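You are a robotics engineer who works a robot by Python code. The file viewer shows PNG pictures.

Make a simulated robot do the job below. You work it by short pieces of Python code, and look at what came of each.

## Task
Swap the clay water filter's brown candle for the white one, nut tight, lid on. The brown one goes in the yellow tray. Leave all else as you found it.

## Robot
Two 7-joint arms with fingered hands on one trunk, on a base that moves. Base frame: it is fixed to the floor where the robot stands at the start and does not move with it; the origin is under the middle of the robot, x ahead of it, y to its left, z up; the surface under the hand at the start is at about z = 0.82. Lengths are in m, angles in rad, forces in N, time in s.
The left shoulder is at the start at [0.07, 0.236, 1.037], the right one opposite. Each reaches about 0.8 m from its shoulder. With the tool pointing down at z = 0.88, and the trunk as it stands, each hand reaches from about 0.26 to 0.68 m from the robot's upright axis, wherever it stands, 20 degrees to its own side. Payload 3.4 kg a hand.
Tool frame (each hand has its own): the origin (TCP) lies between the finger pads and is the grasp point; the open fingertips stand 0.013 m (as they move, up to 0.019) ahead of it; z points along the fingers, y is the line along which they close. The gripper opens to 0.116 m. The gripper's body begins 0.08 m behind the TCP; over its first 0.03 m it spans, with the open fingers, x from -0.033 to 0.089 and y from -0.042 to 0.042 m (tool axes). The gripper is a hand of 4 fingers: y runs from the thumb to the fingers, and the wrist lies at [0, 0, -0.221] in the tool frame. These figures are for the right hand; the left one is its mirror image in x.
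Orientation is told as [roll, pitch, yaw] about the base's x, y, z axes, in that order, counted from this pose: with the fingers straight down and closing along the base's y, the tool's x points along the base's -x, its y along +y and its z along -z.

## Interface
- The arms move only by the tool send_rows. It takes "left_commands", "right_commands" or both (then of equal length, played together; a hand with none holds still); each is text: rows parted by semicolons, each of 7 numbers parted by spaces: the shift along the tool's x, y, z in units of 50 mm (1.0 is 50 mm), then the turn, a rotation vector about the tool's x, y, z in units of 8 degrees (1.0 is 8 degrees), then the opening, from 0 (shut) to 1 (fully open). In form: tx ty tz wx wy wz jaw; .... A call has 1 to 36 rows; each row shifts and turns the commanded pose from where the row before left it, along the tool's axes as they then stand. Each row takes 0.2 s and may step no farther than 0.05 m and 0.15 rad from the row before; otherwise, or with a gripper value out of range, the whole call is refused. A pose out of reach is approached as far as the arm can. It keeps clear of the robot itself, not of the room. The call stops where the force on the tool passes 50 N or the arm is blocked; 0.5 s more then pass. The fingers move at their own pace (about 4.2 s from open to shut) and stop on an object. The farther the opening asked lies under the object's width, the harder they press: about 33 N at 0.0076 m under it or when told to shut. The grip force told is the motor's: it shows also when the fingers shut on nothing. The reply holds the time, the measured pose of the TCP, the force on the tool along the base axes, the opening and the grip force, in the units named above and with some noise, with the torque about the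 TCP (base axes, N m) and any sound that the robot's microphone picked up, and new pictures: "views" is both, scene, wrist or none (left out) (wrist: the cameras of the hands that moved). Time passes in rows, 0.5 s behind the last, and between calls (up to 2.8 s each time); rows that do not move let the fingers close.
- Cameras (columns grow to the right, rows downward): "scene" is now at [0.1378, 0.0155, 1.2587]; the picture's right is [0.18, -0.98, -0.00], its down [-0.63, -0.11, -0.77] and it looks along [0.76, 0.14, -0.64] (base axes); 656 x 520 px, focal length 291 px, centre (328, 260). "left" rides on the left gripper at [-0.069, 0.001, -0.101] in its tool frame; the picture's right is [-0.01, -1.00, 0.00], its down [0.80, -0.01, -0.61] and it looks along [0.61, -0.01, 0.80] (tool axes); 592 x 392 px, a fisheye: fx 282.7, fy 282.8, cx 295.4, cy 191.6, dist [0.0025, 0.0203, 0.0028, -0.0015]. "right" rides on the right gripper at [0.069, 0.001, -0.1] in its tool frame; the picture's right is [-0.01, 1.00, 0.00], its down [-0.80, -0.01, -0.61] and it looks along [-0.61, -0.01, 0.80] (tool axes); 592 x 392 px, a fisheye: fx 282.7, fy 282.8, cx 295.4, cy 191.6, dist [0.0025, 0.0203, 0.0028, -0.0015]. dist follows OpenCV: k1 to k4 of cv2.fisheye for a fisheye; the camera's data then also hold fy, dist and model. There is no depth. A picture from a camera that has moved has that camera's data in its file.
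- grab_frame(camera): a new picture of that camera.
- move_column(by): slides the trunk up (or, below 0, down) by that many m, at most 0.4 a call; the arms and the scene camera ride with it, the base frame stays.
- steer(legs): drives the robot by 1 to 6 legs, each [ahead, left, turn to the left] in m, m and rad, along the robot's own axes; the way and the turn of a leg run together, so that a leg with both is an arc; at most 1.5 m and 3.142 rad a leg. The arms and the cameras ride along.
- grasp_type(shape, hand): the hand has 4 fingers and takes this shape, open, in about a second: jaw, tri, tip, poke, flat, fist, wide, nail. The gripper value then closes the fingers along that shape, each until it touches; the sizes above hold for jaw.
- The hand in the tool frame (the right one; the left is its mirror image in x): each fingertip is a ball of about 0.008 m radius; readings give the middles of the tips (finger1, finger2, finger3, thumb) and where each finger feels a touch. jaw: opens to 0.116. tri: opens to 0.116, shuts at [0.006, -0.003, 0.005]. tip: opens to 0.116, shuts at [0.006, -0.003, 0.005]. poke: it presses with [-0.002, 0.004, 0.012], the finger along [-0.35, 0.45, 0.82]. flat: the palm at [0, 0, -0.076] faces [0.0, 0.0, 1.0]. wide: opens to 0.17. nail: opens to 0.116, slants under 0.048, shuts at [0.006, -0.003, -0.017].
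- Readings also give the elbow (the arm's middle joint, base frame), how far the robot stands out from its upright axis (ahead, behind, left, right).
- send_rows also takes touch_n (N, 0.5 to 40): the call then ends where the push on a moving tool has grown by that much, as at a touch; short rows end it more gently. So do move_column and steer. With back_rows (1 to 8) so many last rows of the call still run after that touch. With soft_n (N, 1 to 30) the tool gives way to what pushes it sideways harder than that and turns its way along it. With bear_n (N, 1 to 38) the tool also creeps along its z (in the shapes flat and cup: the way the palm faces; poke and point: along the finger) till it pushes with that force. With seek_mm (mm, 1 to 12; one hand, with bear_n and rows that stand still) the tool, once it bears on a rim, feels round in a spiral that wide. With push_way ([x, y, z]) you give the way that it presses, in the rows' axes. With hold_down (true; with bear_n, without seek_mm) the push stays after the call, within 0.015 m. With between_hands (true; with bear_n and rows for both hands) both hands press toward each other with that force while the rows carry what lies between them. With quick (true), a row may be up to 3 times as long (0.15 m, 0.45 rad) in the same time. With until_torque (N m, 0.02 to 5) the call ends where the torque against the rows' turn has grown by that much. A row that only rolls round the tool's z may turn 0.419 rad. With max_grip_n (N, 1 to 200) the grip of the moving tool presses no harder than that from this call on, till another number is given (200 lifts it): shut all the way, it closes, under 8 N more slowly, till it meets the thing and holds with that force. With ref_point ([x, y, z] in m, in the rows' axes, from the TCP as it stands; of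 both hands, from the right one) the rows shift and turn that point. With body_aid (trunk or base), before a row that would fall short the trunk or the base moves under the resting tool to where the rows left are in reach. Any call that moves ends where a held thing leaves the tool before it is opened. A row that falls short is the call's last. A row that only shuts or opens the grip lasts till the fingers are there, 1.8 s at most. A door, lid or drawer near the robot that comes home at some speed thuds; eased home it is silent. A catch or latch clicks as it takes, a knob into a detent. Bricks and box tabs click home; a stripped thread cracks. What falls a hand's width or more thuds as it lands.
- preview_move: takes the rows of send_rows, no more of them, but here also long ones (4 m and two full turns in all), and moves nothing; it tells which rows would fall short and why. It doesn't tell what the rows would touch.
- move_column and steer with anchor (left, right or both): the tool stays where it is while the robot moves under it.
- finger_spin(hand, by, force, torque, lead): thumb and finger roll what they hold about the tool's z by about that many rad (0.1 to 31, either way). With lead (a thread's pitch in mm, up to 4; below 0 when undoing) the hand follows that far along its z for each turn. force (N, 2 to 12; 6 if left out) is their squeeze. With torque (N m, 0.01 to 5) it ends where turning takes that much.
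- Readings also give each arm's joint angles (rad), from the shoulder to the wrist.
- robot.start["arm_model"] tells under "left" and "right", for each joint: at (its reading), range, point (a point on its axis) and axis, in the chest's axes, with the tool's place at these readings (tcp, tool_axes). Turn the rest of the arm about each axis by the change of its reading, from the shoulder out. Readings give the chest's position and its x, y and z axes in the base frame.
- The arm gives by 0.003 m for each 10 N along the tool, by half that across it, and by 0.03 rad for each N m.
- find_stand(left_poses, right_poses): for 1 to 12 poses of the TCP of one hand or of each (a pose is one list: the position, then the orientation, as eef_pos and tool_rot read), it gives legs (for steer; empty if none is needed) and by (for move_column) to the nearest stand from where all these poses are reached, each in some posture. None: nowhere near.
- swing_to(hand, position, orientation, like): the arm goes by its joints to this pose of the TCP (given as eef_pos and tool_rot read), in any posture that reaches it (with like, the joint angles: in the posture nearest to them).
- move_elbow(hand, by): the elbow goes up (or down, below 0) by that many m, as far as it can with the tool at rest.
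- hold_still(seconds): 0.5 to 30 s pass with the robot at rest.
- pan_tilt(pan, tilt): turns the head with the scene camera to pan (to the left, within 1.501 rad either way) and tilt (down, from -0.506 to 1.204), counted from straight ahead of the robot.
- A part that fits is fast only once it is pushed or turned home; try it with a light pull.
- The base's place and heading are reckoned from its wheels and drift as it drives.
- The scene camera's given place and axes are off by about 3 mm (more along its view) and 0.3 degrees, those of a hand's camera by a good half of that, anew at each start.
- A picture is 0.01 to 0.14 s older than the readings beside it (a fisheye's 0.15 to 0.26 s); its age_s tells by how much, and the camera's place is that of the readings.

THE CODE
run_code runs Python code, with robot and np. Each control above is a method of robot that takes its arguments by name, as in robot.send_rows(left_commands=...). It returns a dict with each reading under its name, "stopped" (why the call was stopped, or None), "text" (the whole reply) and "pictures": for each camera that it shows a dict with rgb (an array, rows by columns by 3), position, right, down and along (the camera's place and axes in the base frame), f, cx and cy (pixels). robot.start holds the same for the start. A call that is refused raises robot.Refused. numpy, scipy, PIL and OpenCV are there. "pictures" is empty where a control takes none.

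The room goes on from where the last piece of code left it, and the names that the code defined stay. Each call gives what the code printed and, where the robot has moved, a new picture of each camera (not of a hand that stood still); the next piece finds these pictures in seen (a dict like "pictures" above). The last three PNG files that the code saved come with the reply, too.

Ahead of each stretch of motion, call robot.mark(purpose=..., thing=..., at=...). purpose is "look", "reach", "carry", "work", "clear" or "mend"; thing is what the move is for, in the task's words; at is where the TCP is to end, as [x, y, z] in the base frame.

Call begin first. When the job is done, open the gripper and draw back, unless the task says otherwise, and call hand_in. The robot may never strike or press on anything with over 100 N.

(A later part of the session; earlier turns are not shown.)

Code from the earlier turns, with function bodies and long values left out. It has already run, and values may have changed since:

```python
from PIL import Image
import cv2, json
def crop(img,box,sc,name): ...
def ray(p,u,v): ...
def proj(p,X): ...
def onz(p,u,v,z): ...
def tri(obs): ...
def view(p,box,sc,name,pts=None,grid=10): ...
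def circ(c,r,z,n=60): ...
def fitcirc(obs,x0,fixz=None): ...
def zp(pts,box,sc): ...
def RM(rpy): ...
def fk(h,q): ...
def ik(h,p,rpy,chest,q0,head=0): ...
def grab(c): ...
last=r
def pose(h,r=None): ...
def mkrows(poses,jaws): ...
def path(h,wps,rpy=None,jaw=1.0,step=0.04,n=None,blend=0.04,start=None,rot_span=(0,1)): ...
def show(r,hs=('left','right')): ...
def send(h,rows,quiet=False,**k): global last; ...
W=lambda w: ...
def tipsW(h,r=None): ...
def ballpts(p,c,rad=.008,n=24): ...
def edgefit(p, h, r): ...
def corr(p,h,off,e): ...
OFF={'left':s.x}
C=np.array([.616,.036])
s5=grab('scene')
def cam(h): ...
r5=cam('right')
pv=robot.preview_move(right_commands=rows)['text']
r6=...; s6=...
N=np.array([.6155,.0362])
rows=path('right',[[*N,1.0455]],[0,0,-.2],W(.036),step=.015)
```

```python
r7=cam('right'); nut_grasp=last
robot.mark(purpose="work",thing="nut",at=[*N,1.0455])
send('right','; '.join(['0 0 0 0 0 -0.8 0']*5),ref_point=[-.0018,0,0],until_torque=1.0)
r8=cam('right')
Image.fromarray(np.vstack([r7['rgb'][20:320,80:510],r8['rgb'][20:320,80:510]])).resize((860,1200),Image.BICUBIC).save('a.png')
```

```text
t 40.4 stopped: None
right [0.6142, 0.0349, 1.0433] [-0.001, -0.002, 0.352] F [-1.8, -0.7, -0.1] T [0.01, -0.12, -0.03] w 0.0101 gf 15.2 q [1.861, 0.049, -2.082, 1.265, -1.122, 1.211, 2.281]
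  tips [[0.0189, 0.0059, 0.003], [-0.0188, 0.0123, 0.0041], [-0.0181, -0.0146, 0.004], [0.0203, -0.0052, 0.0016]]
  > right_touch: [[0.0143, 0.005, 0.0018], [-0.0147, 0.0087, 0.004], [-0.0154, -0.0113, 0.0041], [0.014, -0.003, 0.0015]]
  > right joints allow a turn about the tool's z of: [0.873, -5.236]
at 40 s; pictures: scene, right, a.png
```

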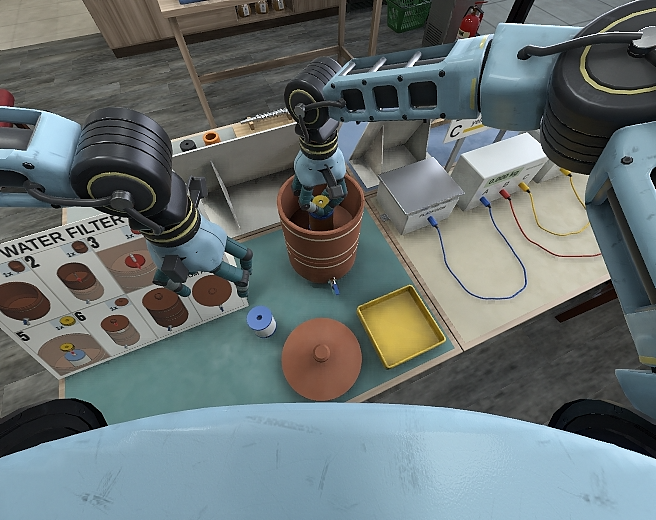

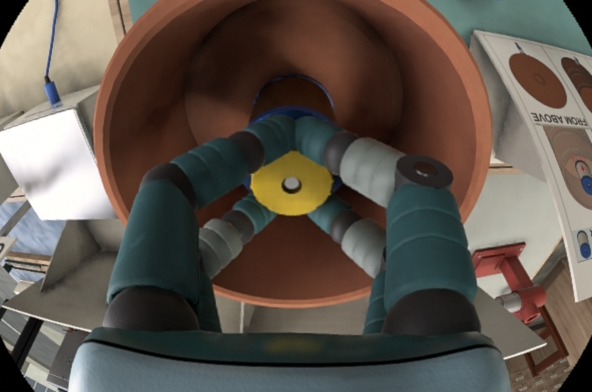

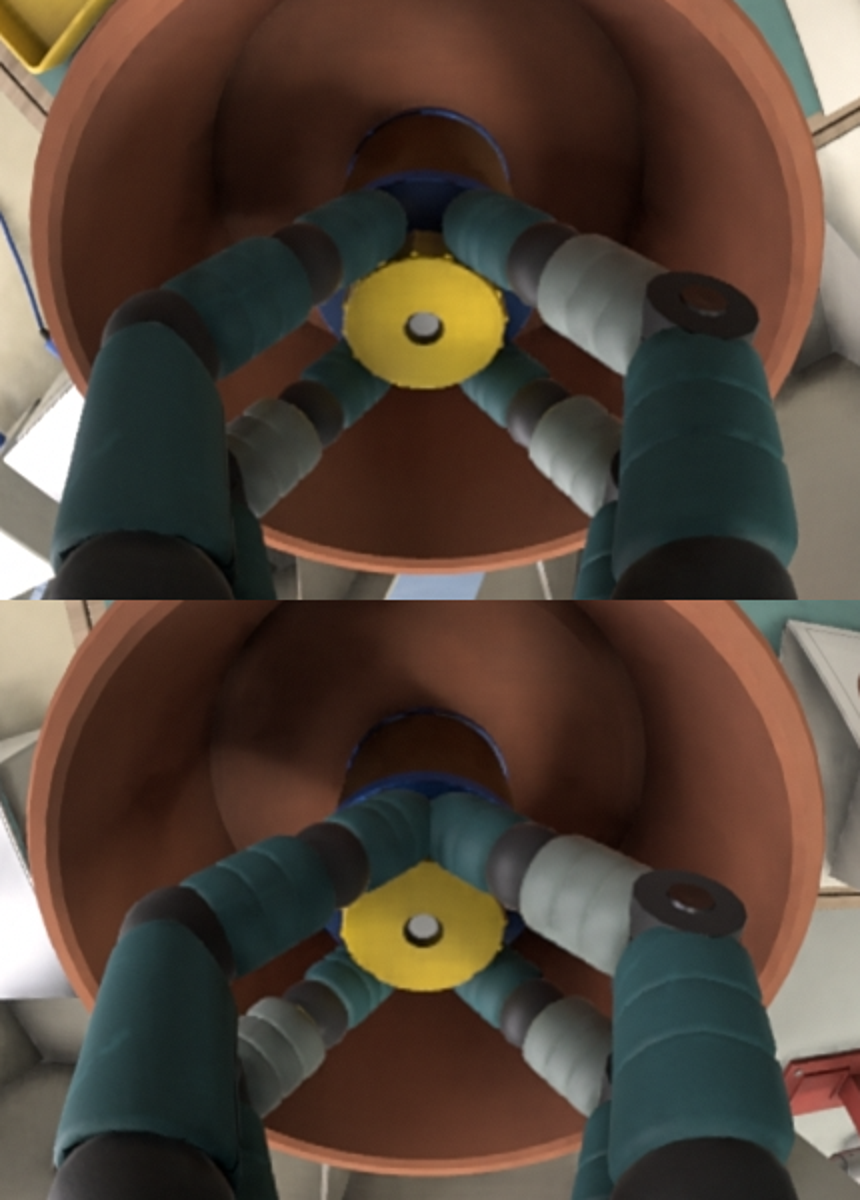

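```python
def rect(p,c,z,half=.03,n=600,yaw=0):
    g=np.linspace(-half,half,n);U,V=np.meshgrid(g,g)
    dx,dy=-V,-U
    X=np.c_[c[0]+(np.cos(yaw)*dx-np.sin(yaw)*dy).ravel(),c[1]+(np.sin(yaw)*dx+np.cos(yaw)*dy).ravel(),np.full(n*n,z)]
    uv=proj(p,X).astype(np.float32).reshape(n,n,2)
    im=cv2.remap(p['rgb'],uv[...,0],uv[...,1],cv2.INTER_CUBIC)
    cv2.drawMarker(im,(n//2,n//2),(255,0,0),0,12,1)
    return im
Image.fromarray(np.hstack([rect(r6,N,1.047,.025,500),rect(r7,N,1.047,.025,500),rect(r8,N,1.047,.025,500)])).save('a.png')
view(r7,(230,110,360,240),7,'b.png');view(r8,(230,110,360,240),7,'c.png')
```

```text
at 40 s; pictures: a.png, b.png, c.png
```

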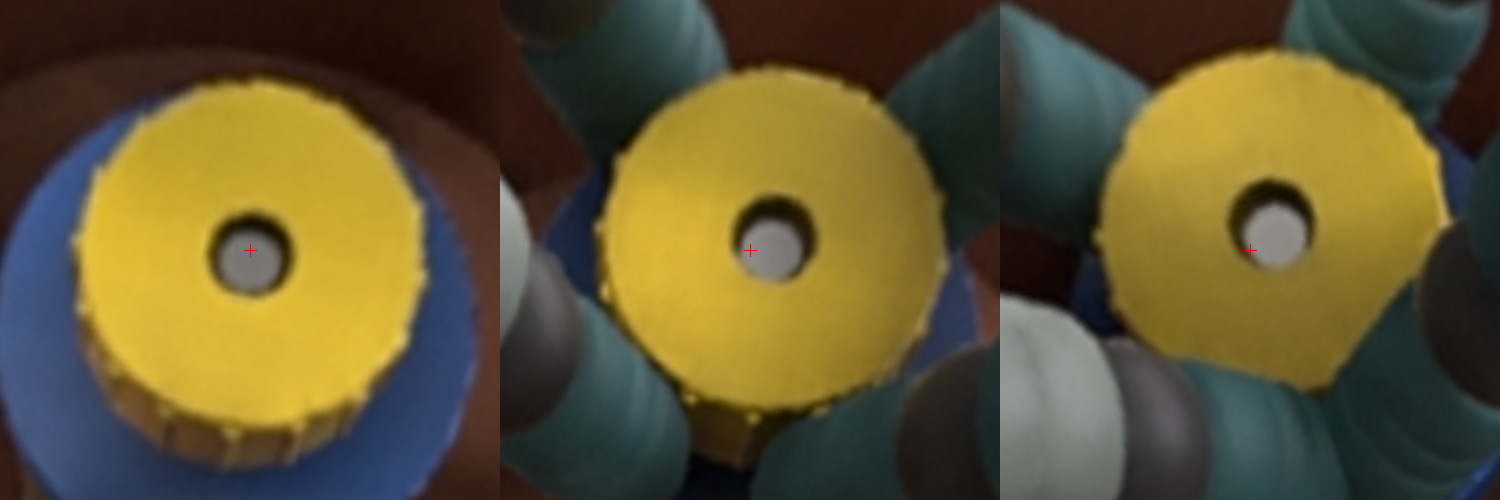

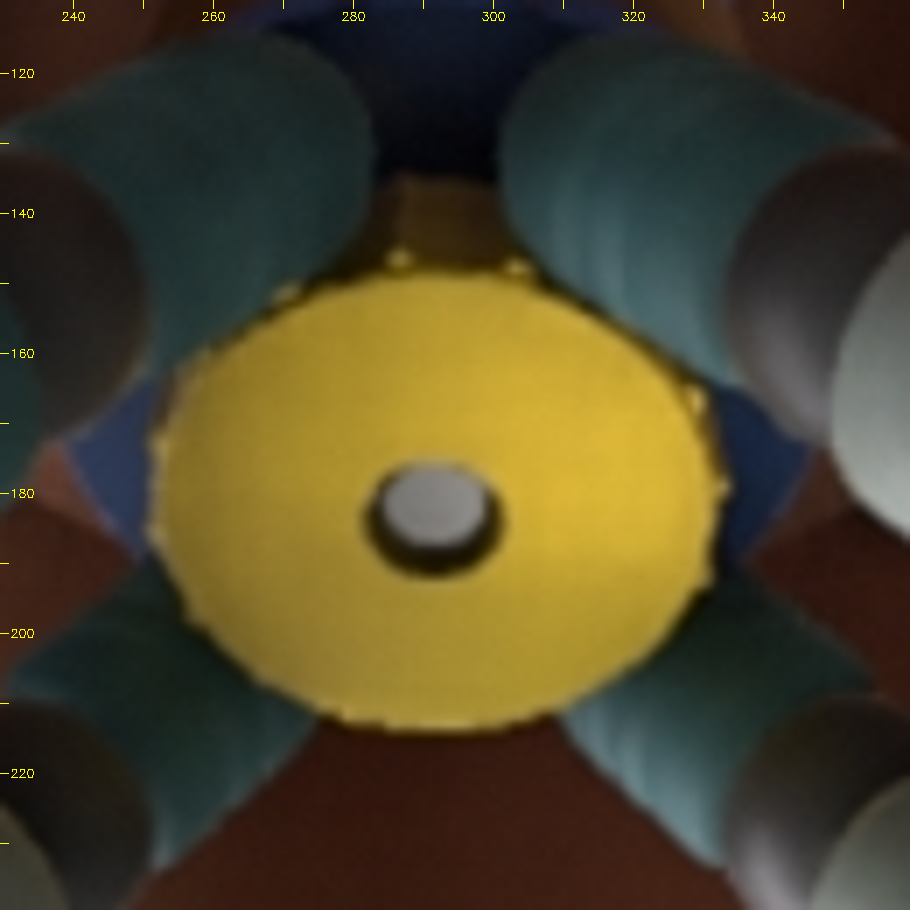

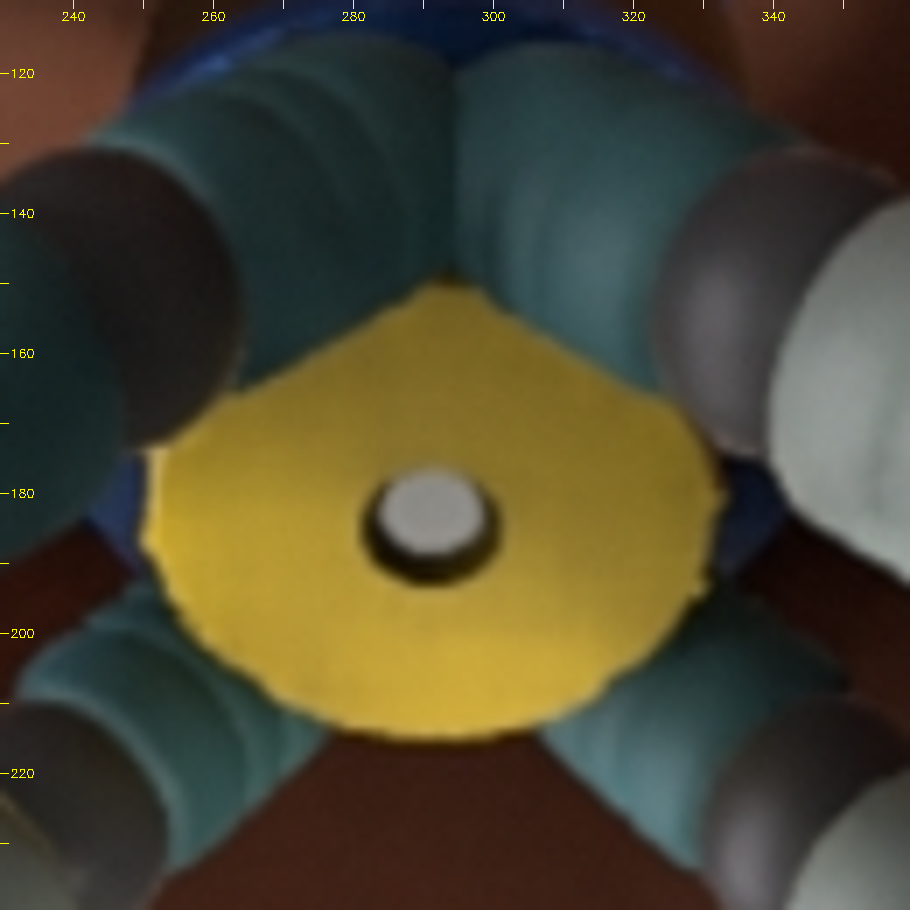

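```python
rows='; '.join(['0 0 0 0 0 -1.2 0']+['0 0 0 0 0 -2.2 0']*15+['0 0 0 0 0 -1.2 0'])
try:
    send('right',rows,ref_point=[-.0018,0,0],until_torque=0.6,bear_n=2,push_way=[0,0,-1])
    r9=cam('right');view(r9,(230,110,360,240),7,'b.png')
    s9=grab('scene');view(s9,(295,180,345,235),16,'a.png',None,5)
except robot.Refused as ex: print(ex)
```

```text
t 44.4 stopped: None
right [0.6167, 0.0376, 1.0451] [-0.003, -0.004, -0.981] F [0.8, -0.1, -0.3] T [-0.03, -0.05, -0.04] w 0.0094 gf 12.5 q [1.632, 0.119, -1.747, 1.25, -1.463, 1.433, -2.611]
  tips [[0.0189, 0.0059, 0.003], [-0.0188, 0.0123, 0.0041], [-0.0181, -0.0146, 0.004], [0.0201, -0.004, 0.001]]
  > right_touch: [[0.0143, 0.0041, 0.0016], [-0.0147, 0.0085, 0.0048], [-0.0147, -0.0112, 0.0043], [0.0137, -0.002, 0.0008]]
  > right joints allow a turn about the tool's z of: [5.934, -0.349]
at 44 s; pictures: scene, right, b.png, a.png
```

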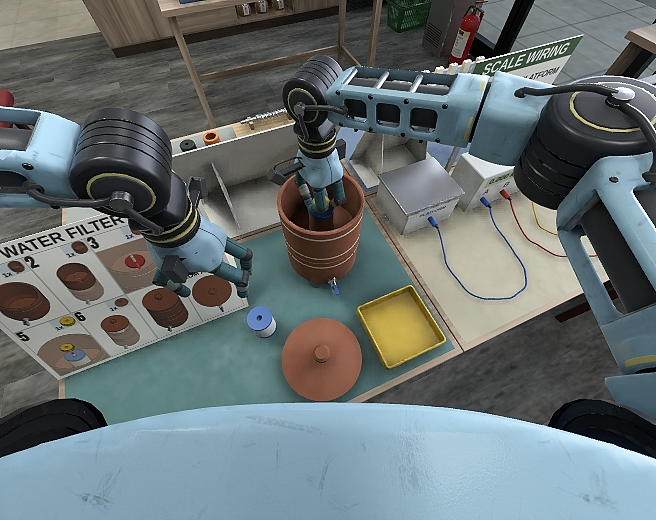

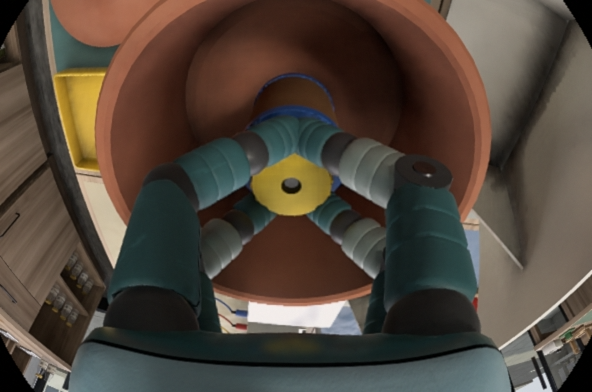

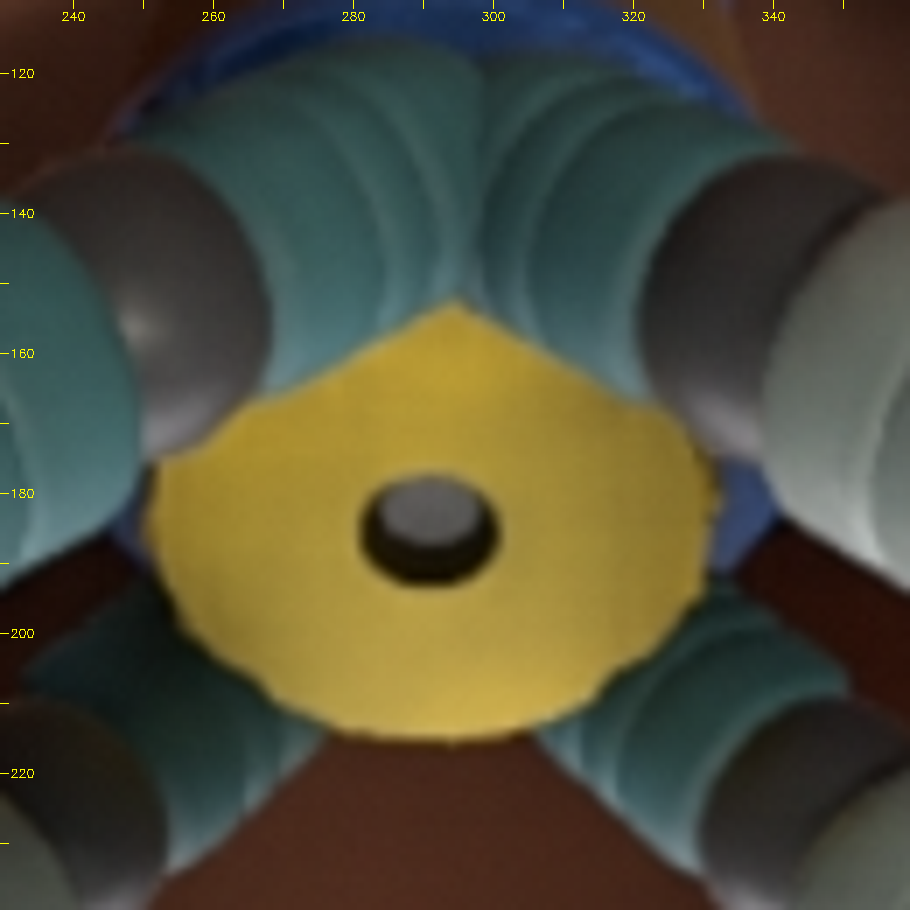

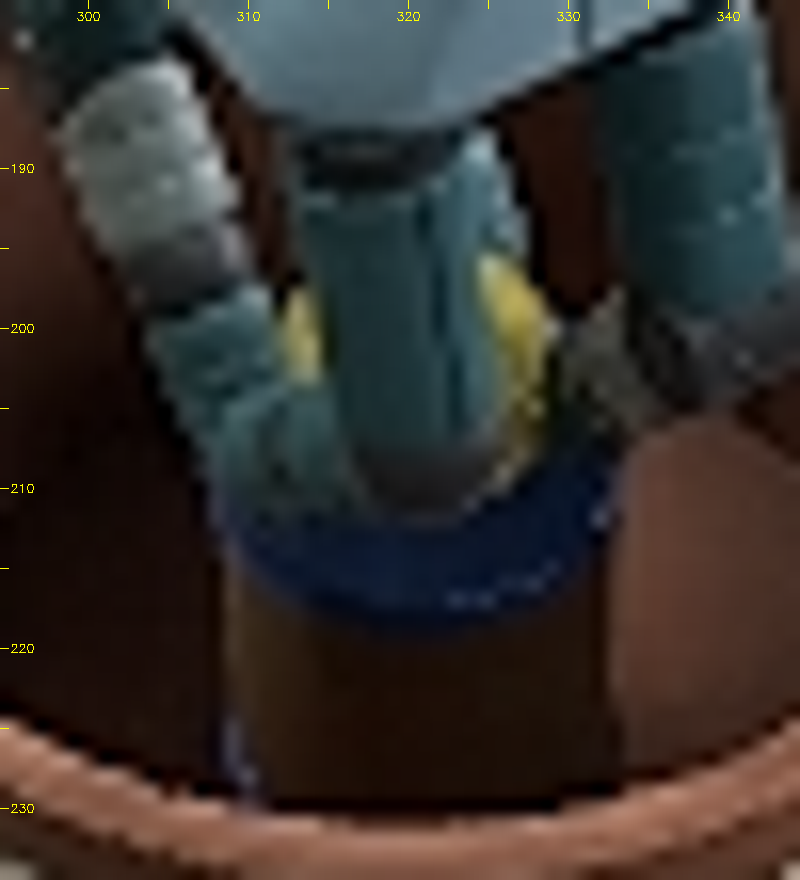

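```python
def intool(p,h,u,v,zt,r=None):
    P,e=pose(h,r);R=RM(e);o,d=ray(p,u,v);o=R.T@(o-P);d=R.T@d
    return o+d*(zt-o[2])/d[2],o
print(intool(r9,'right',290.9,185.3,-.003))
jo=W(.030);jc=W(.012)
rows='0 0 0 0 0 0 %.3f; -0.04 0 -0.02 0 0 1.0 %.3f; '%(jo,jo)+'; '.join(['0 0 0 0 0 2.95 %.3f'%jo]*13)+'; 0 0 0 0 0 1.0 %.3f; 0 0 0 0 0 0 %.3f'%(jo,jc)
send('right',rows,max_grip_n=12)
r10=cam('right');view(r10,(230,110,360,240),7,'b.png')
```

```text
(array([-0.00180497, -0.00317911, -0.003     ]), array([ 0.06940605, -0.00058853, -0.10067952]))
t 50.0 stopped: None
right [0.6164, 0.0372, 1.0482] [0.003, 0.004, -0.338] F [-1.4, 0.1, -0.5] T [0.03, 0.01, 0.02] w 0.014 gf 7.2 q [1.817, 0.072, -2.009, 1.251, -1.187, 1.262, 2.976]
  tips [[0.0187, 0.0122, 0.0042], [-0.0191, 0.0123, 0.0041], [-0.0183, -0.0137, 0.0043], [0.0192, -0.0116, 0.0045]]
  > right_touch: [[0.0131, 0.0101, 0.0039], [-0.0138, 0.0088, 0.004], [-0.0124, -0.0109, 0.0037], [0.0139, -0.0094, 0.0048]]
  > right joints allow a turn about the tool's z of: [0.0, -5.934]
at 50 s; pictures: scene, right, b.png
```

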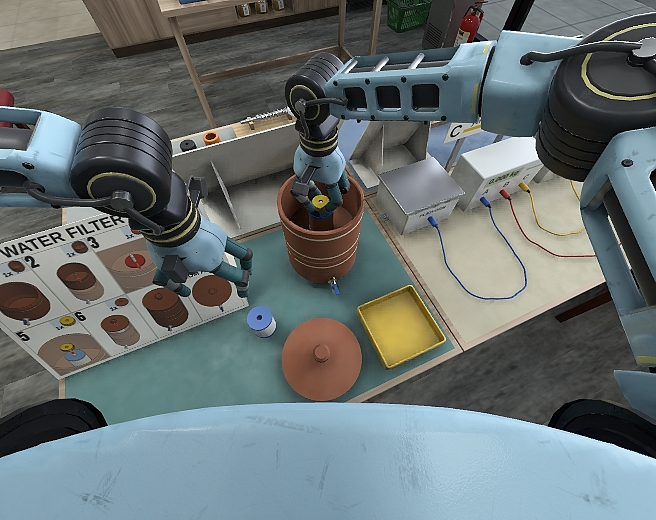

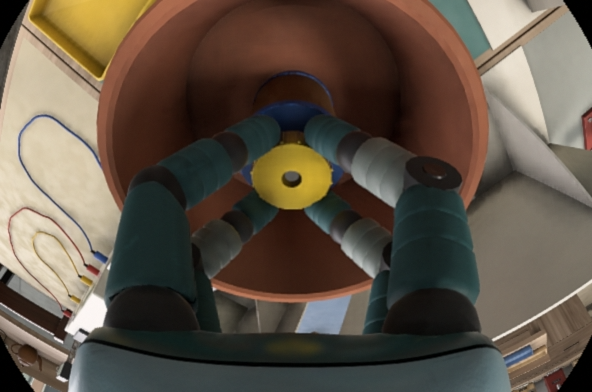

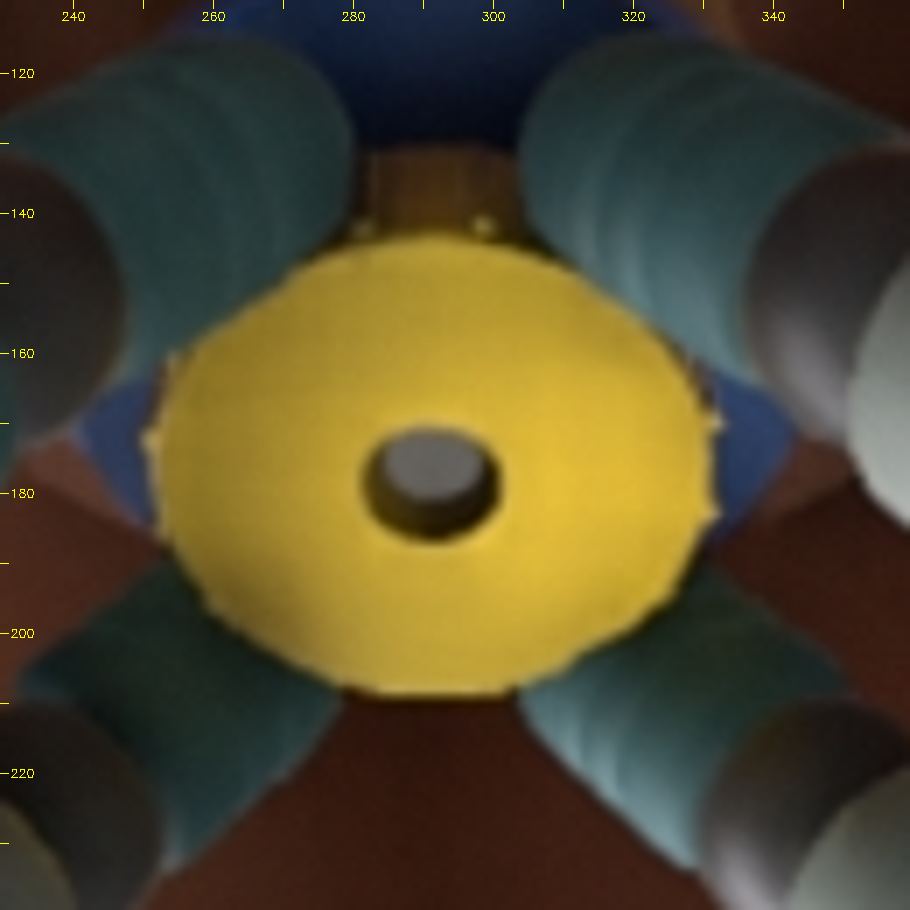

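```python
OFF['right']=np.array([0,.0017,0])
def turnrows(sign,j,n=13,w=2.95): return ['0 0 0 0 0 %.2f %.3f'%(sign*1.0,j)]+['0 0 0 0 0 %.2f %.3f'%(sign*w,j)]*n+['0 0 0 0 0 %.2f %.3f'%(sign*1.0,j)]
def still(j,n=1): return ['0 0 0 0 0 0 %.3f'%j]*n
send('right','; '.join(turnrows(-1,jc)+still(jc,2)),until_torque=0.5,bear_n=2,push_way=[0,0,-1])
r11=cam('right');view(r11,(230,110,360,240),7,'b.png')
```

```text
t 54.0 stopped: None
right [0.6174, 0.0366, 1.0516] [-0.001, -0.002, -0.987] F [-0.8, 0.2, -2.1] T [-0.01, 0.0, -0.01] w 0.0128 gf 3.1 q [1.614, 0.131, -1.702, 1.25, -1.492, 1.466, -2.611]
  tips [[0.0187, 0.0122, 0.0042], [-0.0193, 0.0124, 0.0042], [-0.0183, -0.0137, 0.0043], [0.0192, -0.0116, 0.0045]]
  > left_mean force: [0.11, 0.07, 0.19]
  > right_mean force: [0.74, -0.27, -1.93]
  > right_touch: [[0.0129, 0.009, 0.0038], [-0.0132, 0.0104, 0.0046], [-0.0132, -0.0099, 0.0045], [0.0139, -0.0101, 0.0033]]
  > right joints allow a turn about the tool's z of: [5.585, -0.349]
at 54 s; pictures: scene, right, b.png
```

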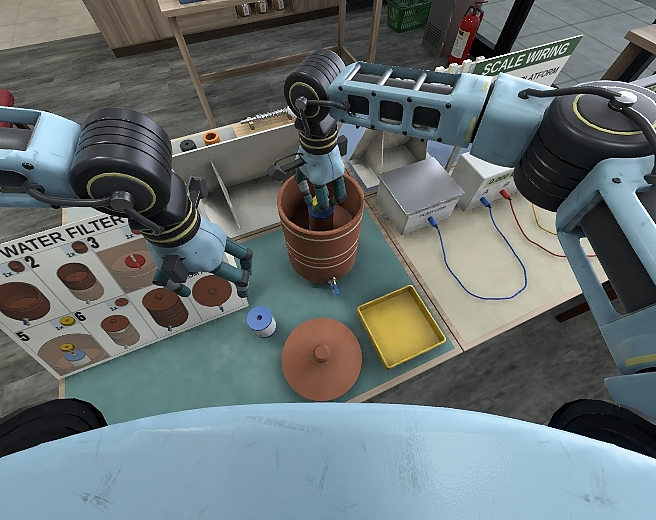

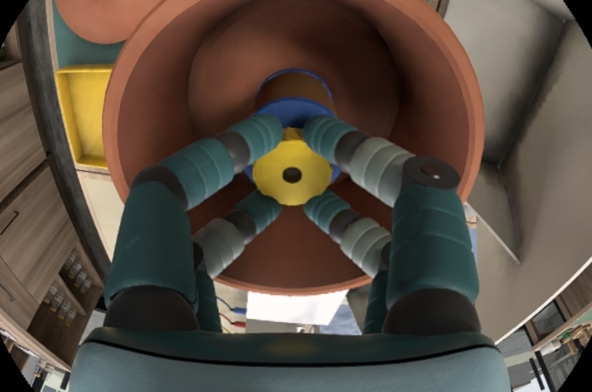

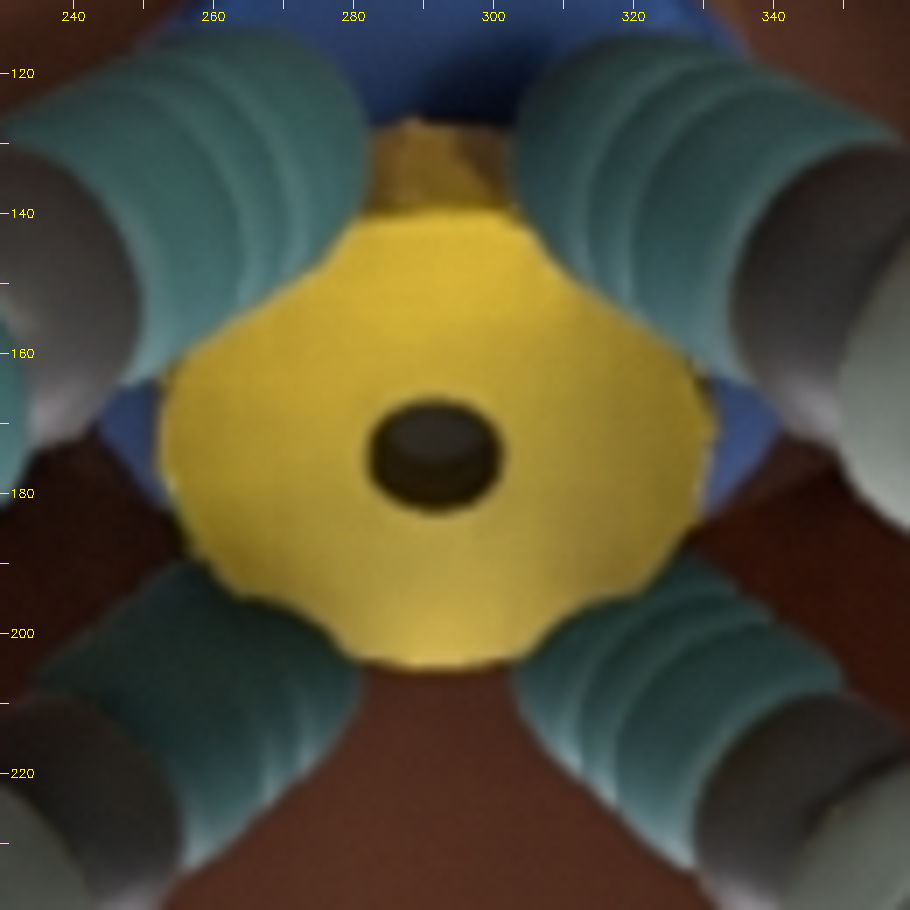

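```python
def holepx(p):
    im=p['rgb'].astype(float); sub=im[150:210,265:320]
    y=(sub[...,0]+sub[...,1])/2-sub[...,2]
    m=(y<np.percentile(y,75)*.55).astype(np.uint8)
    n,lab,st,cen=cv2.connectedComponentsWithStats(m)
    c=[(np.hypot(*(cen[i]-[27,29])),i) for i in range(1,n) if 120<st[i,4]<450]
    return cen[min(c)[1]]+[265,150] if c else None
print([holepx(p) for p in (r7,r8,r9,r10,r11)])
jc=W(.009)
turned=0.555+4.95+5.63
def cycle(k):
    global turned
    hp=holepx(cam('right')); dz=(179.5-hp[1])*.00073
    dz=float(np.clip(dz,-.002,.0035))
    rw=turnrows(1,jo); rw[0]='0 0 %.4f 0 0 1.0 %.3f'%(dz/.05,jo)
    send('right','; '.join(still(jo)+rw+still(jc)),max_grip_n=12)
    z0=pose('right')[0][2]; print('hole',holepx(cam('right')))
    if last['stopped'] or len(last.get('right_touch',[]))<4: return False
    send('right','; '.join(turnrows(-1,jc)+still(jc,2)),until_torque=0.5,bear_n=1.5,push_way=[0,0,-1])
    turned+=5.63
    p=cam('right');view(p,(230,110,360,240),5,'c%d.png'%k); print('hole',holepx(p),'rise',pose('right')[0][2]-z0)
    return not last['stopped'] and pose('right')[0][2]-z0<.005
ok=cycle(0);print(ok)
```

```text
[array([291.18532819, 183.85328185]), array([291.17948718, 184.3956044 ]), array([291.1484375, 185.390625 ]), array([291.42616034, 178.4556962 ]), array([291.91358025, 174.81069959])]
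t 60.3 stopped: None
right [0.6172, 0.0366, 1.047] [-0.003, 0.002, -0.337] F [0.0, 2.6, 0.4] T [0.01, -0.03, -0.01] w 0.0143 gf 12.2 q [1.726, 0.108, -1.871, 1.253, -1.33, 1.354, 3.002]
  tips [[0.0188, 0.0116, 0.0039], [-0.02, 0.0104, 0.0024], [-0.018, -0.0119, 0.0025], [0.0192, -0.0123, 0.0029]]
  > right_touch: [[0.014, 0.0077, 0.0037], [-0.0141, 0.0087, 0.0031], [-0.0145, -0.0089, 0.0029], [0.0137, -0.0091, 0.0024]]
  > right joints allow a turn about the tool's z of: [0.0, -5.934]
hole [291.37295082 179.24590164]
t 63.8 stopped: None
right [0.617, 0.0355, 1.0503] [-0.002, 0.003, -0.988] F [2.6, -0.7, -2.3] T [0.01, 0.04, -0.07] w 0.0144 gf 11.8 q [1.588, 0.138, -1.669, 1.255, -1.525, 1.482, -2.609]
  tips [[0.0188, 0.0116, 0.0039], [-0.02, 0.0104, 0.0024], [-0.018, -0.0119, 0.0025], [0.0192, -0.0123, 0.0029]]
  > left_mean force: [0.15, -0.21, 0.28]
  > right_mean force: [1.58, -0.91, -2.16]
  > right_touch: [[0.014, 0.0081, 0.0037], [-0.0141, 0.0082, 0.0025], [-0.0138, -0.0087, 0.0029], [0.014, -0.0089, 0.0029]]
  > right joints allow a turn about the tool's z of: [5.585, -0.349]
hole [291.5 179. ] rise 0.0033000000000000806
True
at 64 s; pictures: scene, c0.png
```

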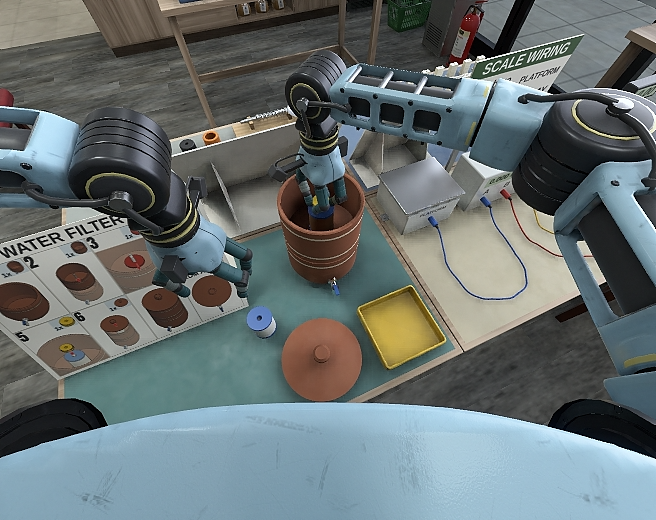

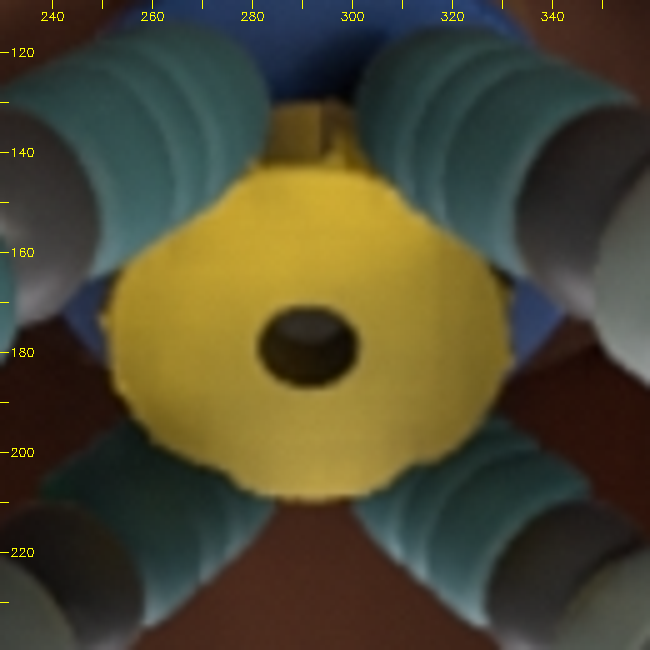

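```python
def turnrows(sign,j,n=13,w=2.9): return ['0 0 0 0 0 %.2f %.3f'%(sign*1.0,j)]+['0 0 0 0 0 %.2f %.3f'%(sign*w,j)]*n+['0 0 0 0 0 %.2f %.3f'%(sign*1.0,j)]
ok=cycle(0);print(ok)
```

```text
t 69.4 stopped: None
right [0.6171, 0.0345, 1.0506] [0.0, -0.005, -0.244] F [-1.1, -0.5, 0.5] T [-0.04, -0.02, 0.06] w 0.0137 gf 9.0 q [1.67, 0.124, -1.782, 1.255, -1.419, 1.412, 2.927]
  tips [[0.0197, 0.0135, 0.004], [-0.0188, 0.0116, 0.0025], [-0.0191, -0.013, 0.0043], [0.0187, -0.0122, 0.0041]]
  > right_touch: [[0.0141, 0.01, 0.0041], [-0.0138, 0.0091, 0.0027], [-0.0136, -0.0099, 0.0045], [0.0142, -0.0093, 0.0035]]
  > right joints allow a turn about the tool's z of: [0.0, -5.934]
hole [292.46186441 177.50423729]
t 73.4 stopped: None
right [0.6167, 0.0362, 1.0506] [0.002, 0.0, -0.991] F [1.5, 0.8, 0.5] T [-0.01, -0.05, -0.03] w 0.0139 gf 9.7 q [1.58, 0.141, -1.648, 1.262, -1.545, 1.497, -2.601]
  tips [[0.0188, 0.0127, 0.0022], [-0.0194, 0.0108, 0.0032], [-0.0187, -0.0119, 0.0035], [0.0185, -0.0116, 0.003]]
  > left_mean force: [0.36, 0.06, 0.24]
  > right_mean force: [2.05, 0.09, -0.49]
  > right_touch: [[0.0141, 0.0091, 0.0029], [-0.0145, 0.0076, 0.003], [-0.014, -0.0098, 0.0029], [0.0138, -0.0079, 0.0028]]
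  > right joints allow a turn about the tool's z of: [5.585, -0.349]
hole [292.         177.66929134] rise 0.0
True
at 73 s; pictures: scene, c0.png
```

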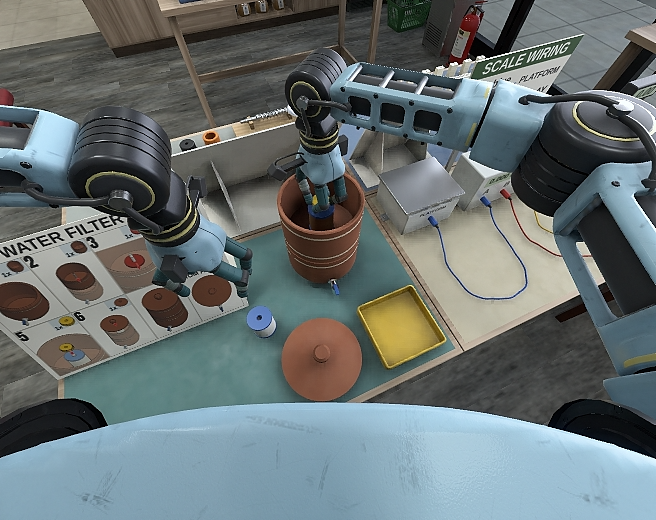

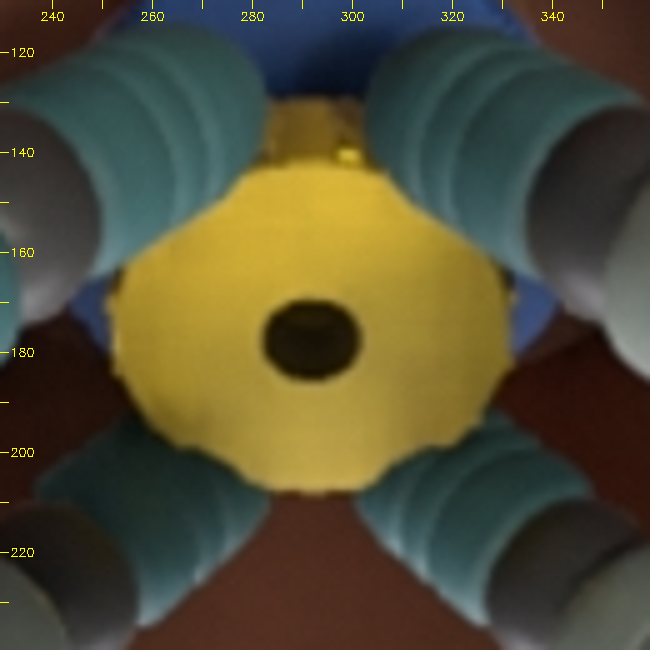

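```python
def cycle(k,pull=2.5):
    global turned
    hp=holepx(cam('right')); dz=(180.5-hp[1])*.00073
    dz=float(np.clip(dz,-.002,.003))*.7
    rw=turnrows(1,jo); rw[0]='0 0 %.4f 0 0 1.0 %.3f'%(dz/.05,jo)
    send('right','; '.join(still(jo)+rw+still(jc)),max_grip_n=12)
    z0=pose('right')[0][2]; print('hole',holepx(cam('right')))
    if last['stopped'] or len(last.get('right_touch',[]))<4: return False
    send('right','; '.join(turnrows(-1,jc)+still(jc,2)),until_torque=0.5,bear_n=pull,push_way=[0,0,-1])
    turned+=5.54
    p=cam('right');q=dict(p);q['rgb']=(255*(p['rgb']/255.)**.6).astype(np.uint8);view(q,(230,60,360,240),5,'c%d.png'%k); print('hole',holepx(p),'rise',pose('right')[0][2]-z0)
    return not last['stopped'] and pose('right')[0][2]-z0<.005
ok=cycle(0);print(ok,turned)
```

```text
t 79.0 stopped: None
right [0.6162, 0.0363, 1.0504] [0.0, 0.0, -0.251] F [0.6, 0.5, 0.2] T [-0.01, 0.02, -0.04] w 0.0139 gf 8.7 q [1.614, 0.134, -1.703, 1.257, -1.492, 1.461, 2.936]
  tips [[0.0188, 0.0127, 0.0022], [-0.0189, 0.0127, 0.0045], [-0.0193, -0.013, 0.0042], [0.0188, -0.011, 0.0028]]
  > right_touch: [[0.0134, 0.0084, 0.0028], [-0.014, 0.0099, 0.0037], [-0.0136, -0.0091, 0.0032], [0.0132, -0.0092, 0.0029]]
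  > right joints allow a turn about the tool's z of: [0.0, -5.934]
hole [292.82845188 178.41841004]
t 82.9 stopped: None
right [0.6168, 0.0354, 1.0588] [-0.002, 0.0, -0.984] F [1.2, 0.9, -0.1] T [0.01, 0.01, 0.01] w 0.0127 gf 8.5 q [1.574, 0.138, -1.62, 1.251, -1.552, 1.525, -2.615]
  tips [[0.0196, 0.0111, 0.003], [-0.0194, 0.013, 0.0037], [-0.0191, -0.0123, 0.0023], [0.0188, -0.011, 0.0028]]
  > left_mean force: [0.11, 0.04, 0.27]
  > right_mean force: [0.19, -0.45, -0.39]
  > right_touch: [[0.0133, 0.0091, 0.0028], [-0.0141, 0.0091, 0.0026], [-0.0135, -0.0089, 0.0029], [0.0136, -0.0088, 0.0034]]
  > right joints allow a turn about the tool's z of: [5.585, -0.349]
hole [292.46332046 178.41312741] rise 0.008399999999999963
False 27.935
at 83 s; pictures: scene, right, c0.png
```

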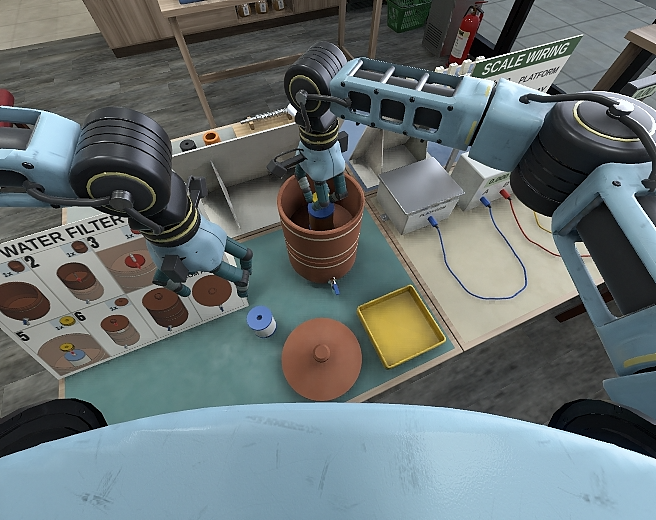

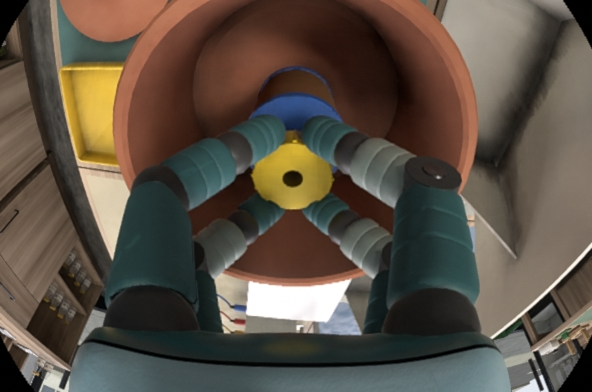

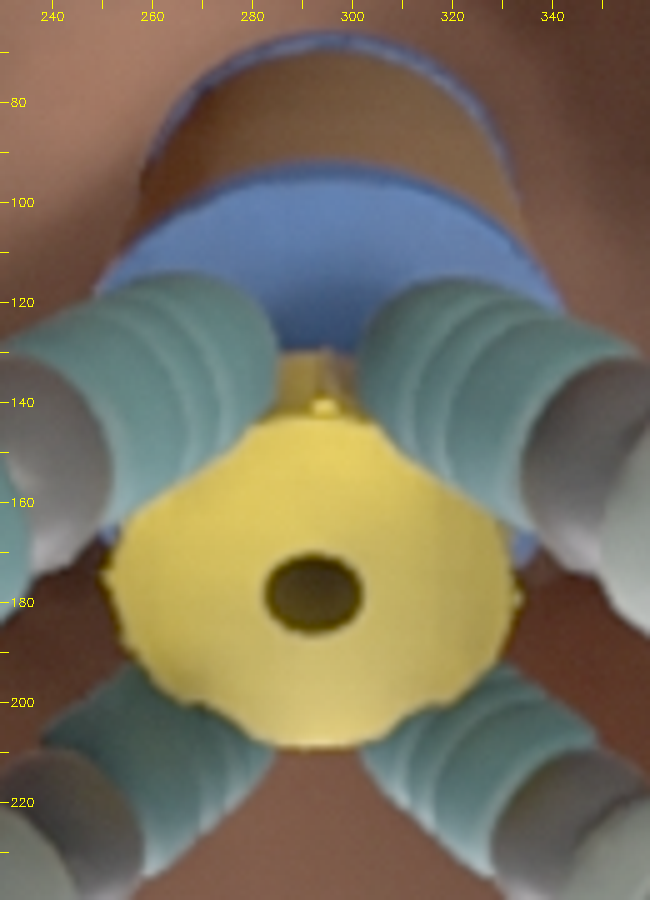

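```python
nut_free=last
RP=np.array([.60,-.25,1.15])
robot.mark(purpose="carry",thing="nut",at=list(RP))
p,e=pose('right')
rows='; '.join(['0 0 -0.15 0 0 0 %.3f'%jc]*2)+'; '+path('right',[[p[0],p[1],1.125],RP],[0,0,-1.25],jc,step=.035,blend=.03,start=(p+[0,0,.015],e))
pv=robot.preview_move(right_commands=rows)['text'];print(pv)
send('right',rows)
s12=grab('scene');view(s12,(295,180,345,235),16,'a.png',None,5)
print('hole',holepx(cam('right')))
if not last['stopped']:
    robot.mark(purpose="reach",thing="brown candle",at=[.6165,.036,1.012])
    rows=path('left',[[.54,.095,1.12],[.6165,.036,1.10],[.6165,.036,1.075]],[0,0,0],W(.07),step=.03,blend=.03)
    pv=robot.preview_move(left_commands=rows)['text'];print(pv)
    send('left',rows)
    l12=cam('left');C=np.array([.6165,.036])
    view(l12,(200,40,400,220),5,'b.png',np.r_[circ(C,.027,1.031,40),circ(C,.0035,1.044,10)])
```

```text
every row is in reach
right fingertips at the last pose, as now bent (base frame): [[0.604, -0.228, 1.146], [0.617, -0.264, 1.146], [0.594, -0.271, 1.146], [0.583, -0.235, 1.146]]
t 87.0 stopped: None
right [0.6008, -0.2487, 1.1491] [0.001, 0.0, -1.252] F [0.6, 0.4, -0.1] T [0.0, 0.05, 0.03] w 0.0133 gf 8.5 q [1.689, 0.981, -1.491, 1.702, -1.485, 1.735, -2.731]
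  tips [[0.0196, 0.0111, 0.003], [-0.0195, 0.0112, 0.0029], [-0.0191, -0.0123, 0.0023], [0.0188, -0.011, 0.0028]]
  > right_touch: [[0.0138, 0.0087, 0.0034], [-0.0147, 0.0085, 0.0034], [-0.0135, -0.009, 0.0038], [0.0147, -0.009, 0.0031]]
  > right joints allow a turn about the tool's z of: [5.76, -0.175]
hole [292.59708738 178.3592233 ]
every row is in reach
left fingertips at the last pose, as now bent (base frame): [[0.636, 0.079, 1.071], [0.598, 0.079, 1.07], [0.598, -0.007, 1.07], [0.635, -0.007, 1.07]]
t 89.8 stopped: None
left [0.617, 0.0356, 1.0771] [0.002, -0.002, -0.001] F [0.0, -0.6, 0.1] T [-0.04, 0.0, 0.04] w 0.0706 gf 0.1 q [1.904, 0.173, -2.019, 1.358, -1.155, 1.283, -0.52]
  tips [[-0.0193, 0.0428, 0.0054], [0.0191, 0.0429, 0.0054], [0.0185, -0.0434, 0.0045], [-0.0181, -0.0433, 0.0049]]
  > right_touch: [[0.0142, 0.0084, 0.0027], [-0.0138, 0.0091, 0.0029], [-0.0144, -0.0087, 0.0031], [0.0138, -0.009, 0.0029]]
  > left joints allow a turn about the tool's z of: [2.443, -3.84]
at 90 s; pictures: scene, right, left, a.png, b.png
```

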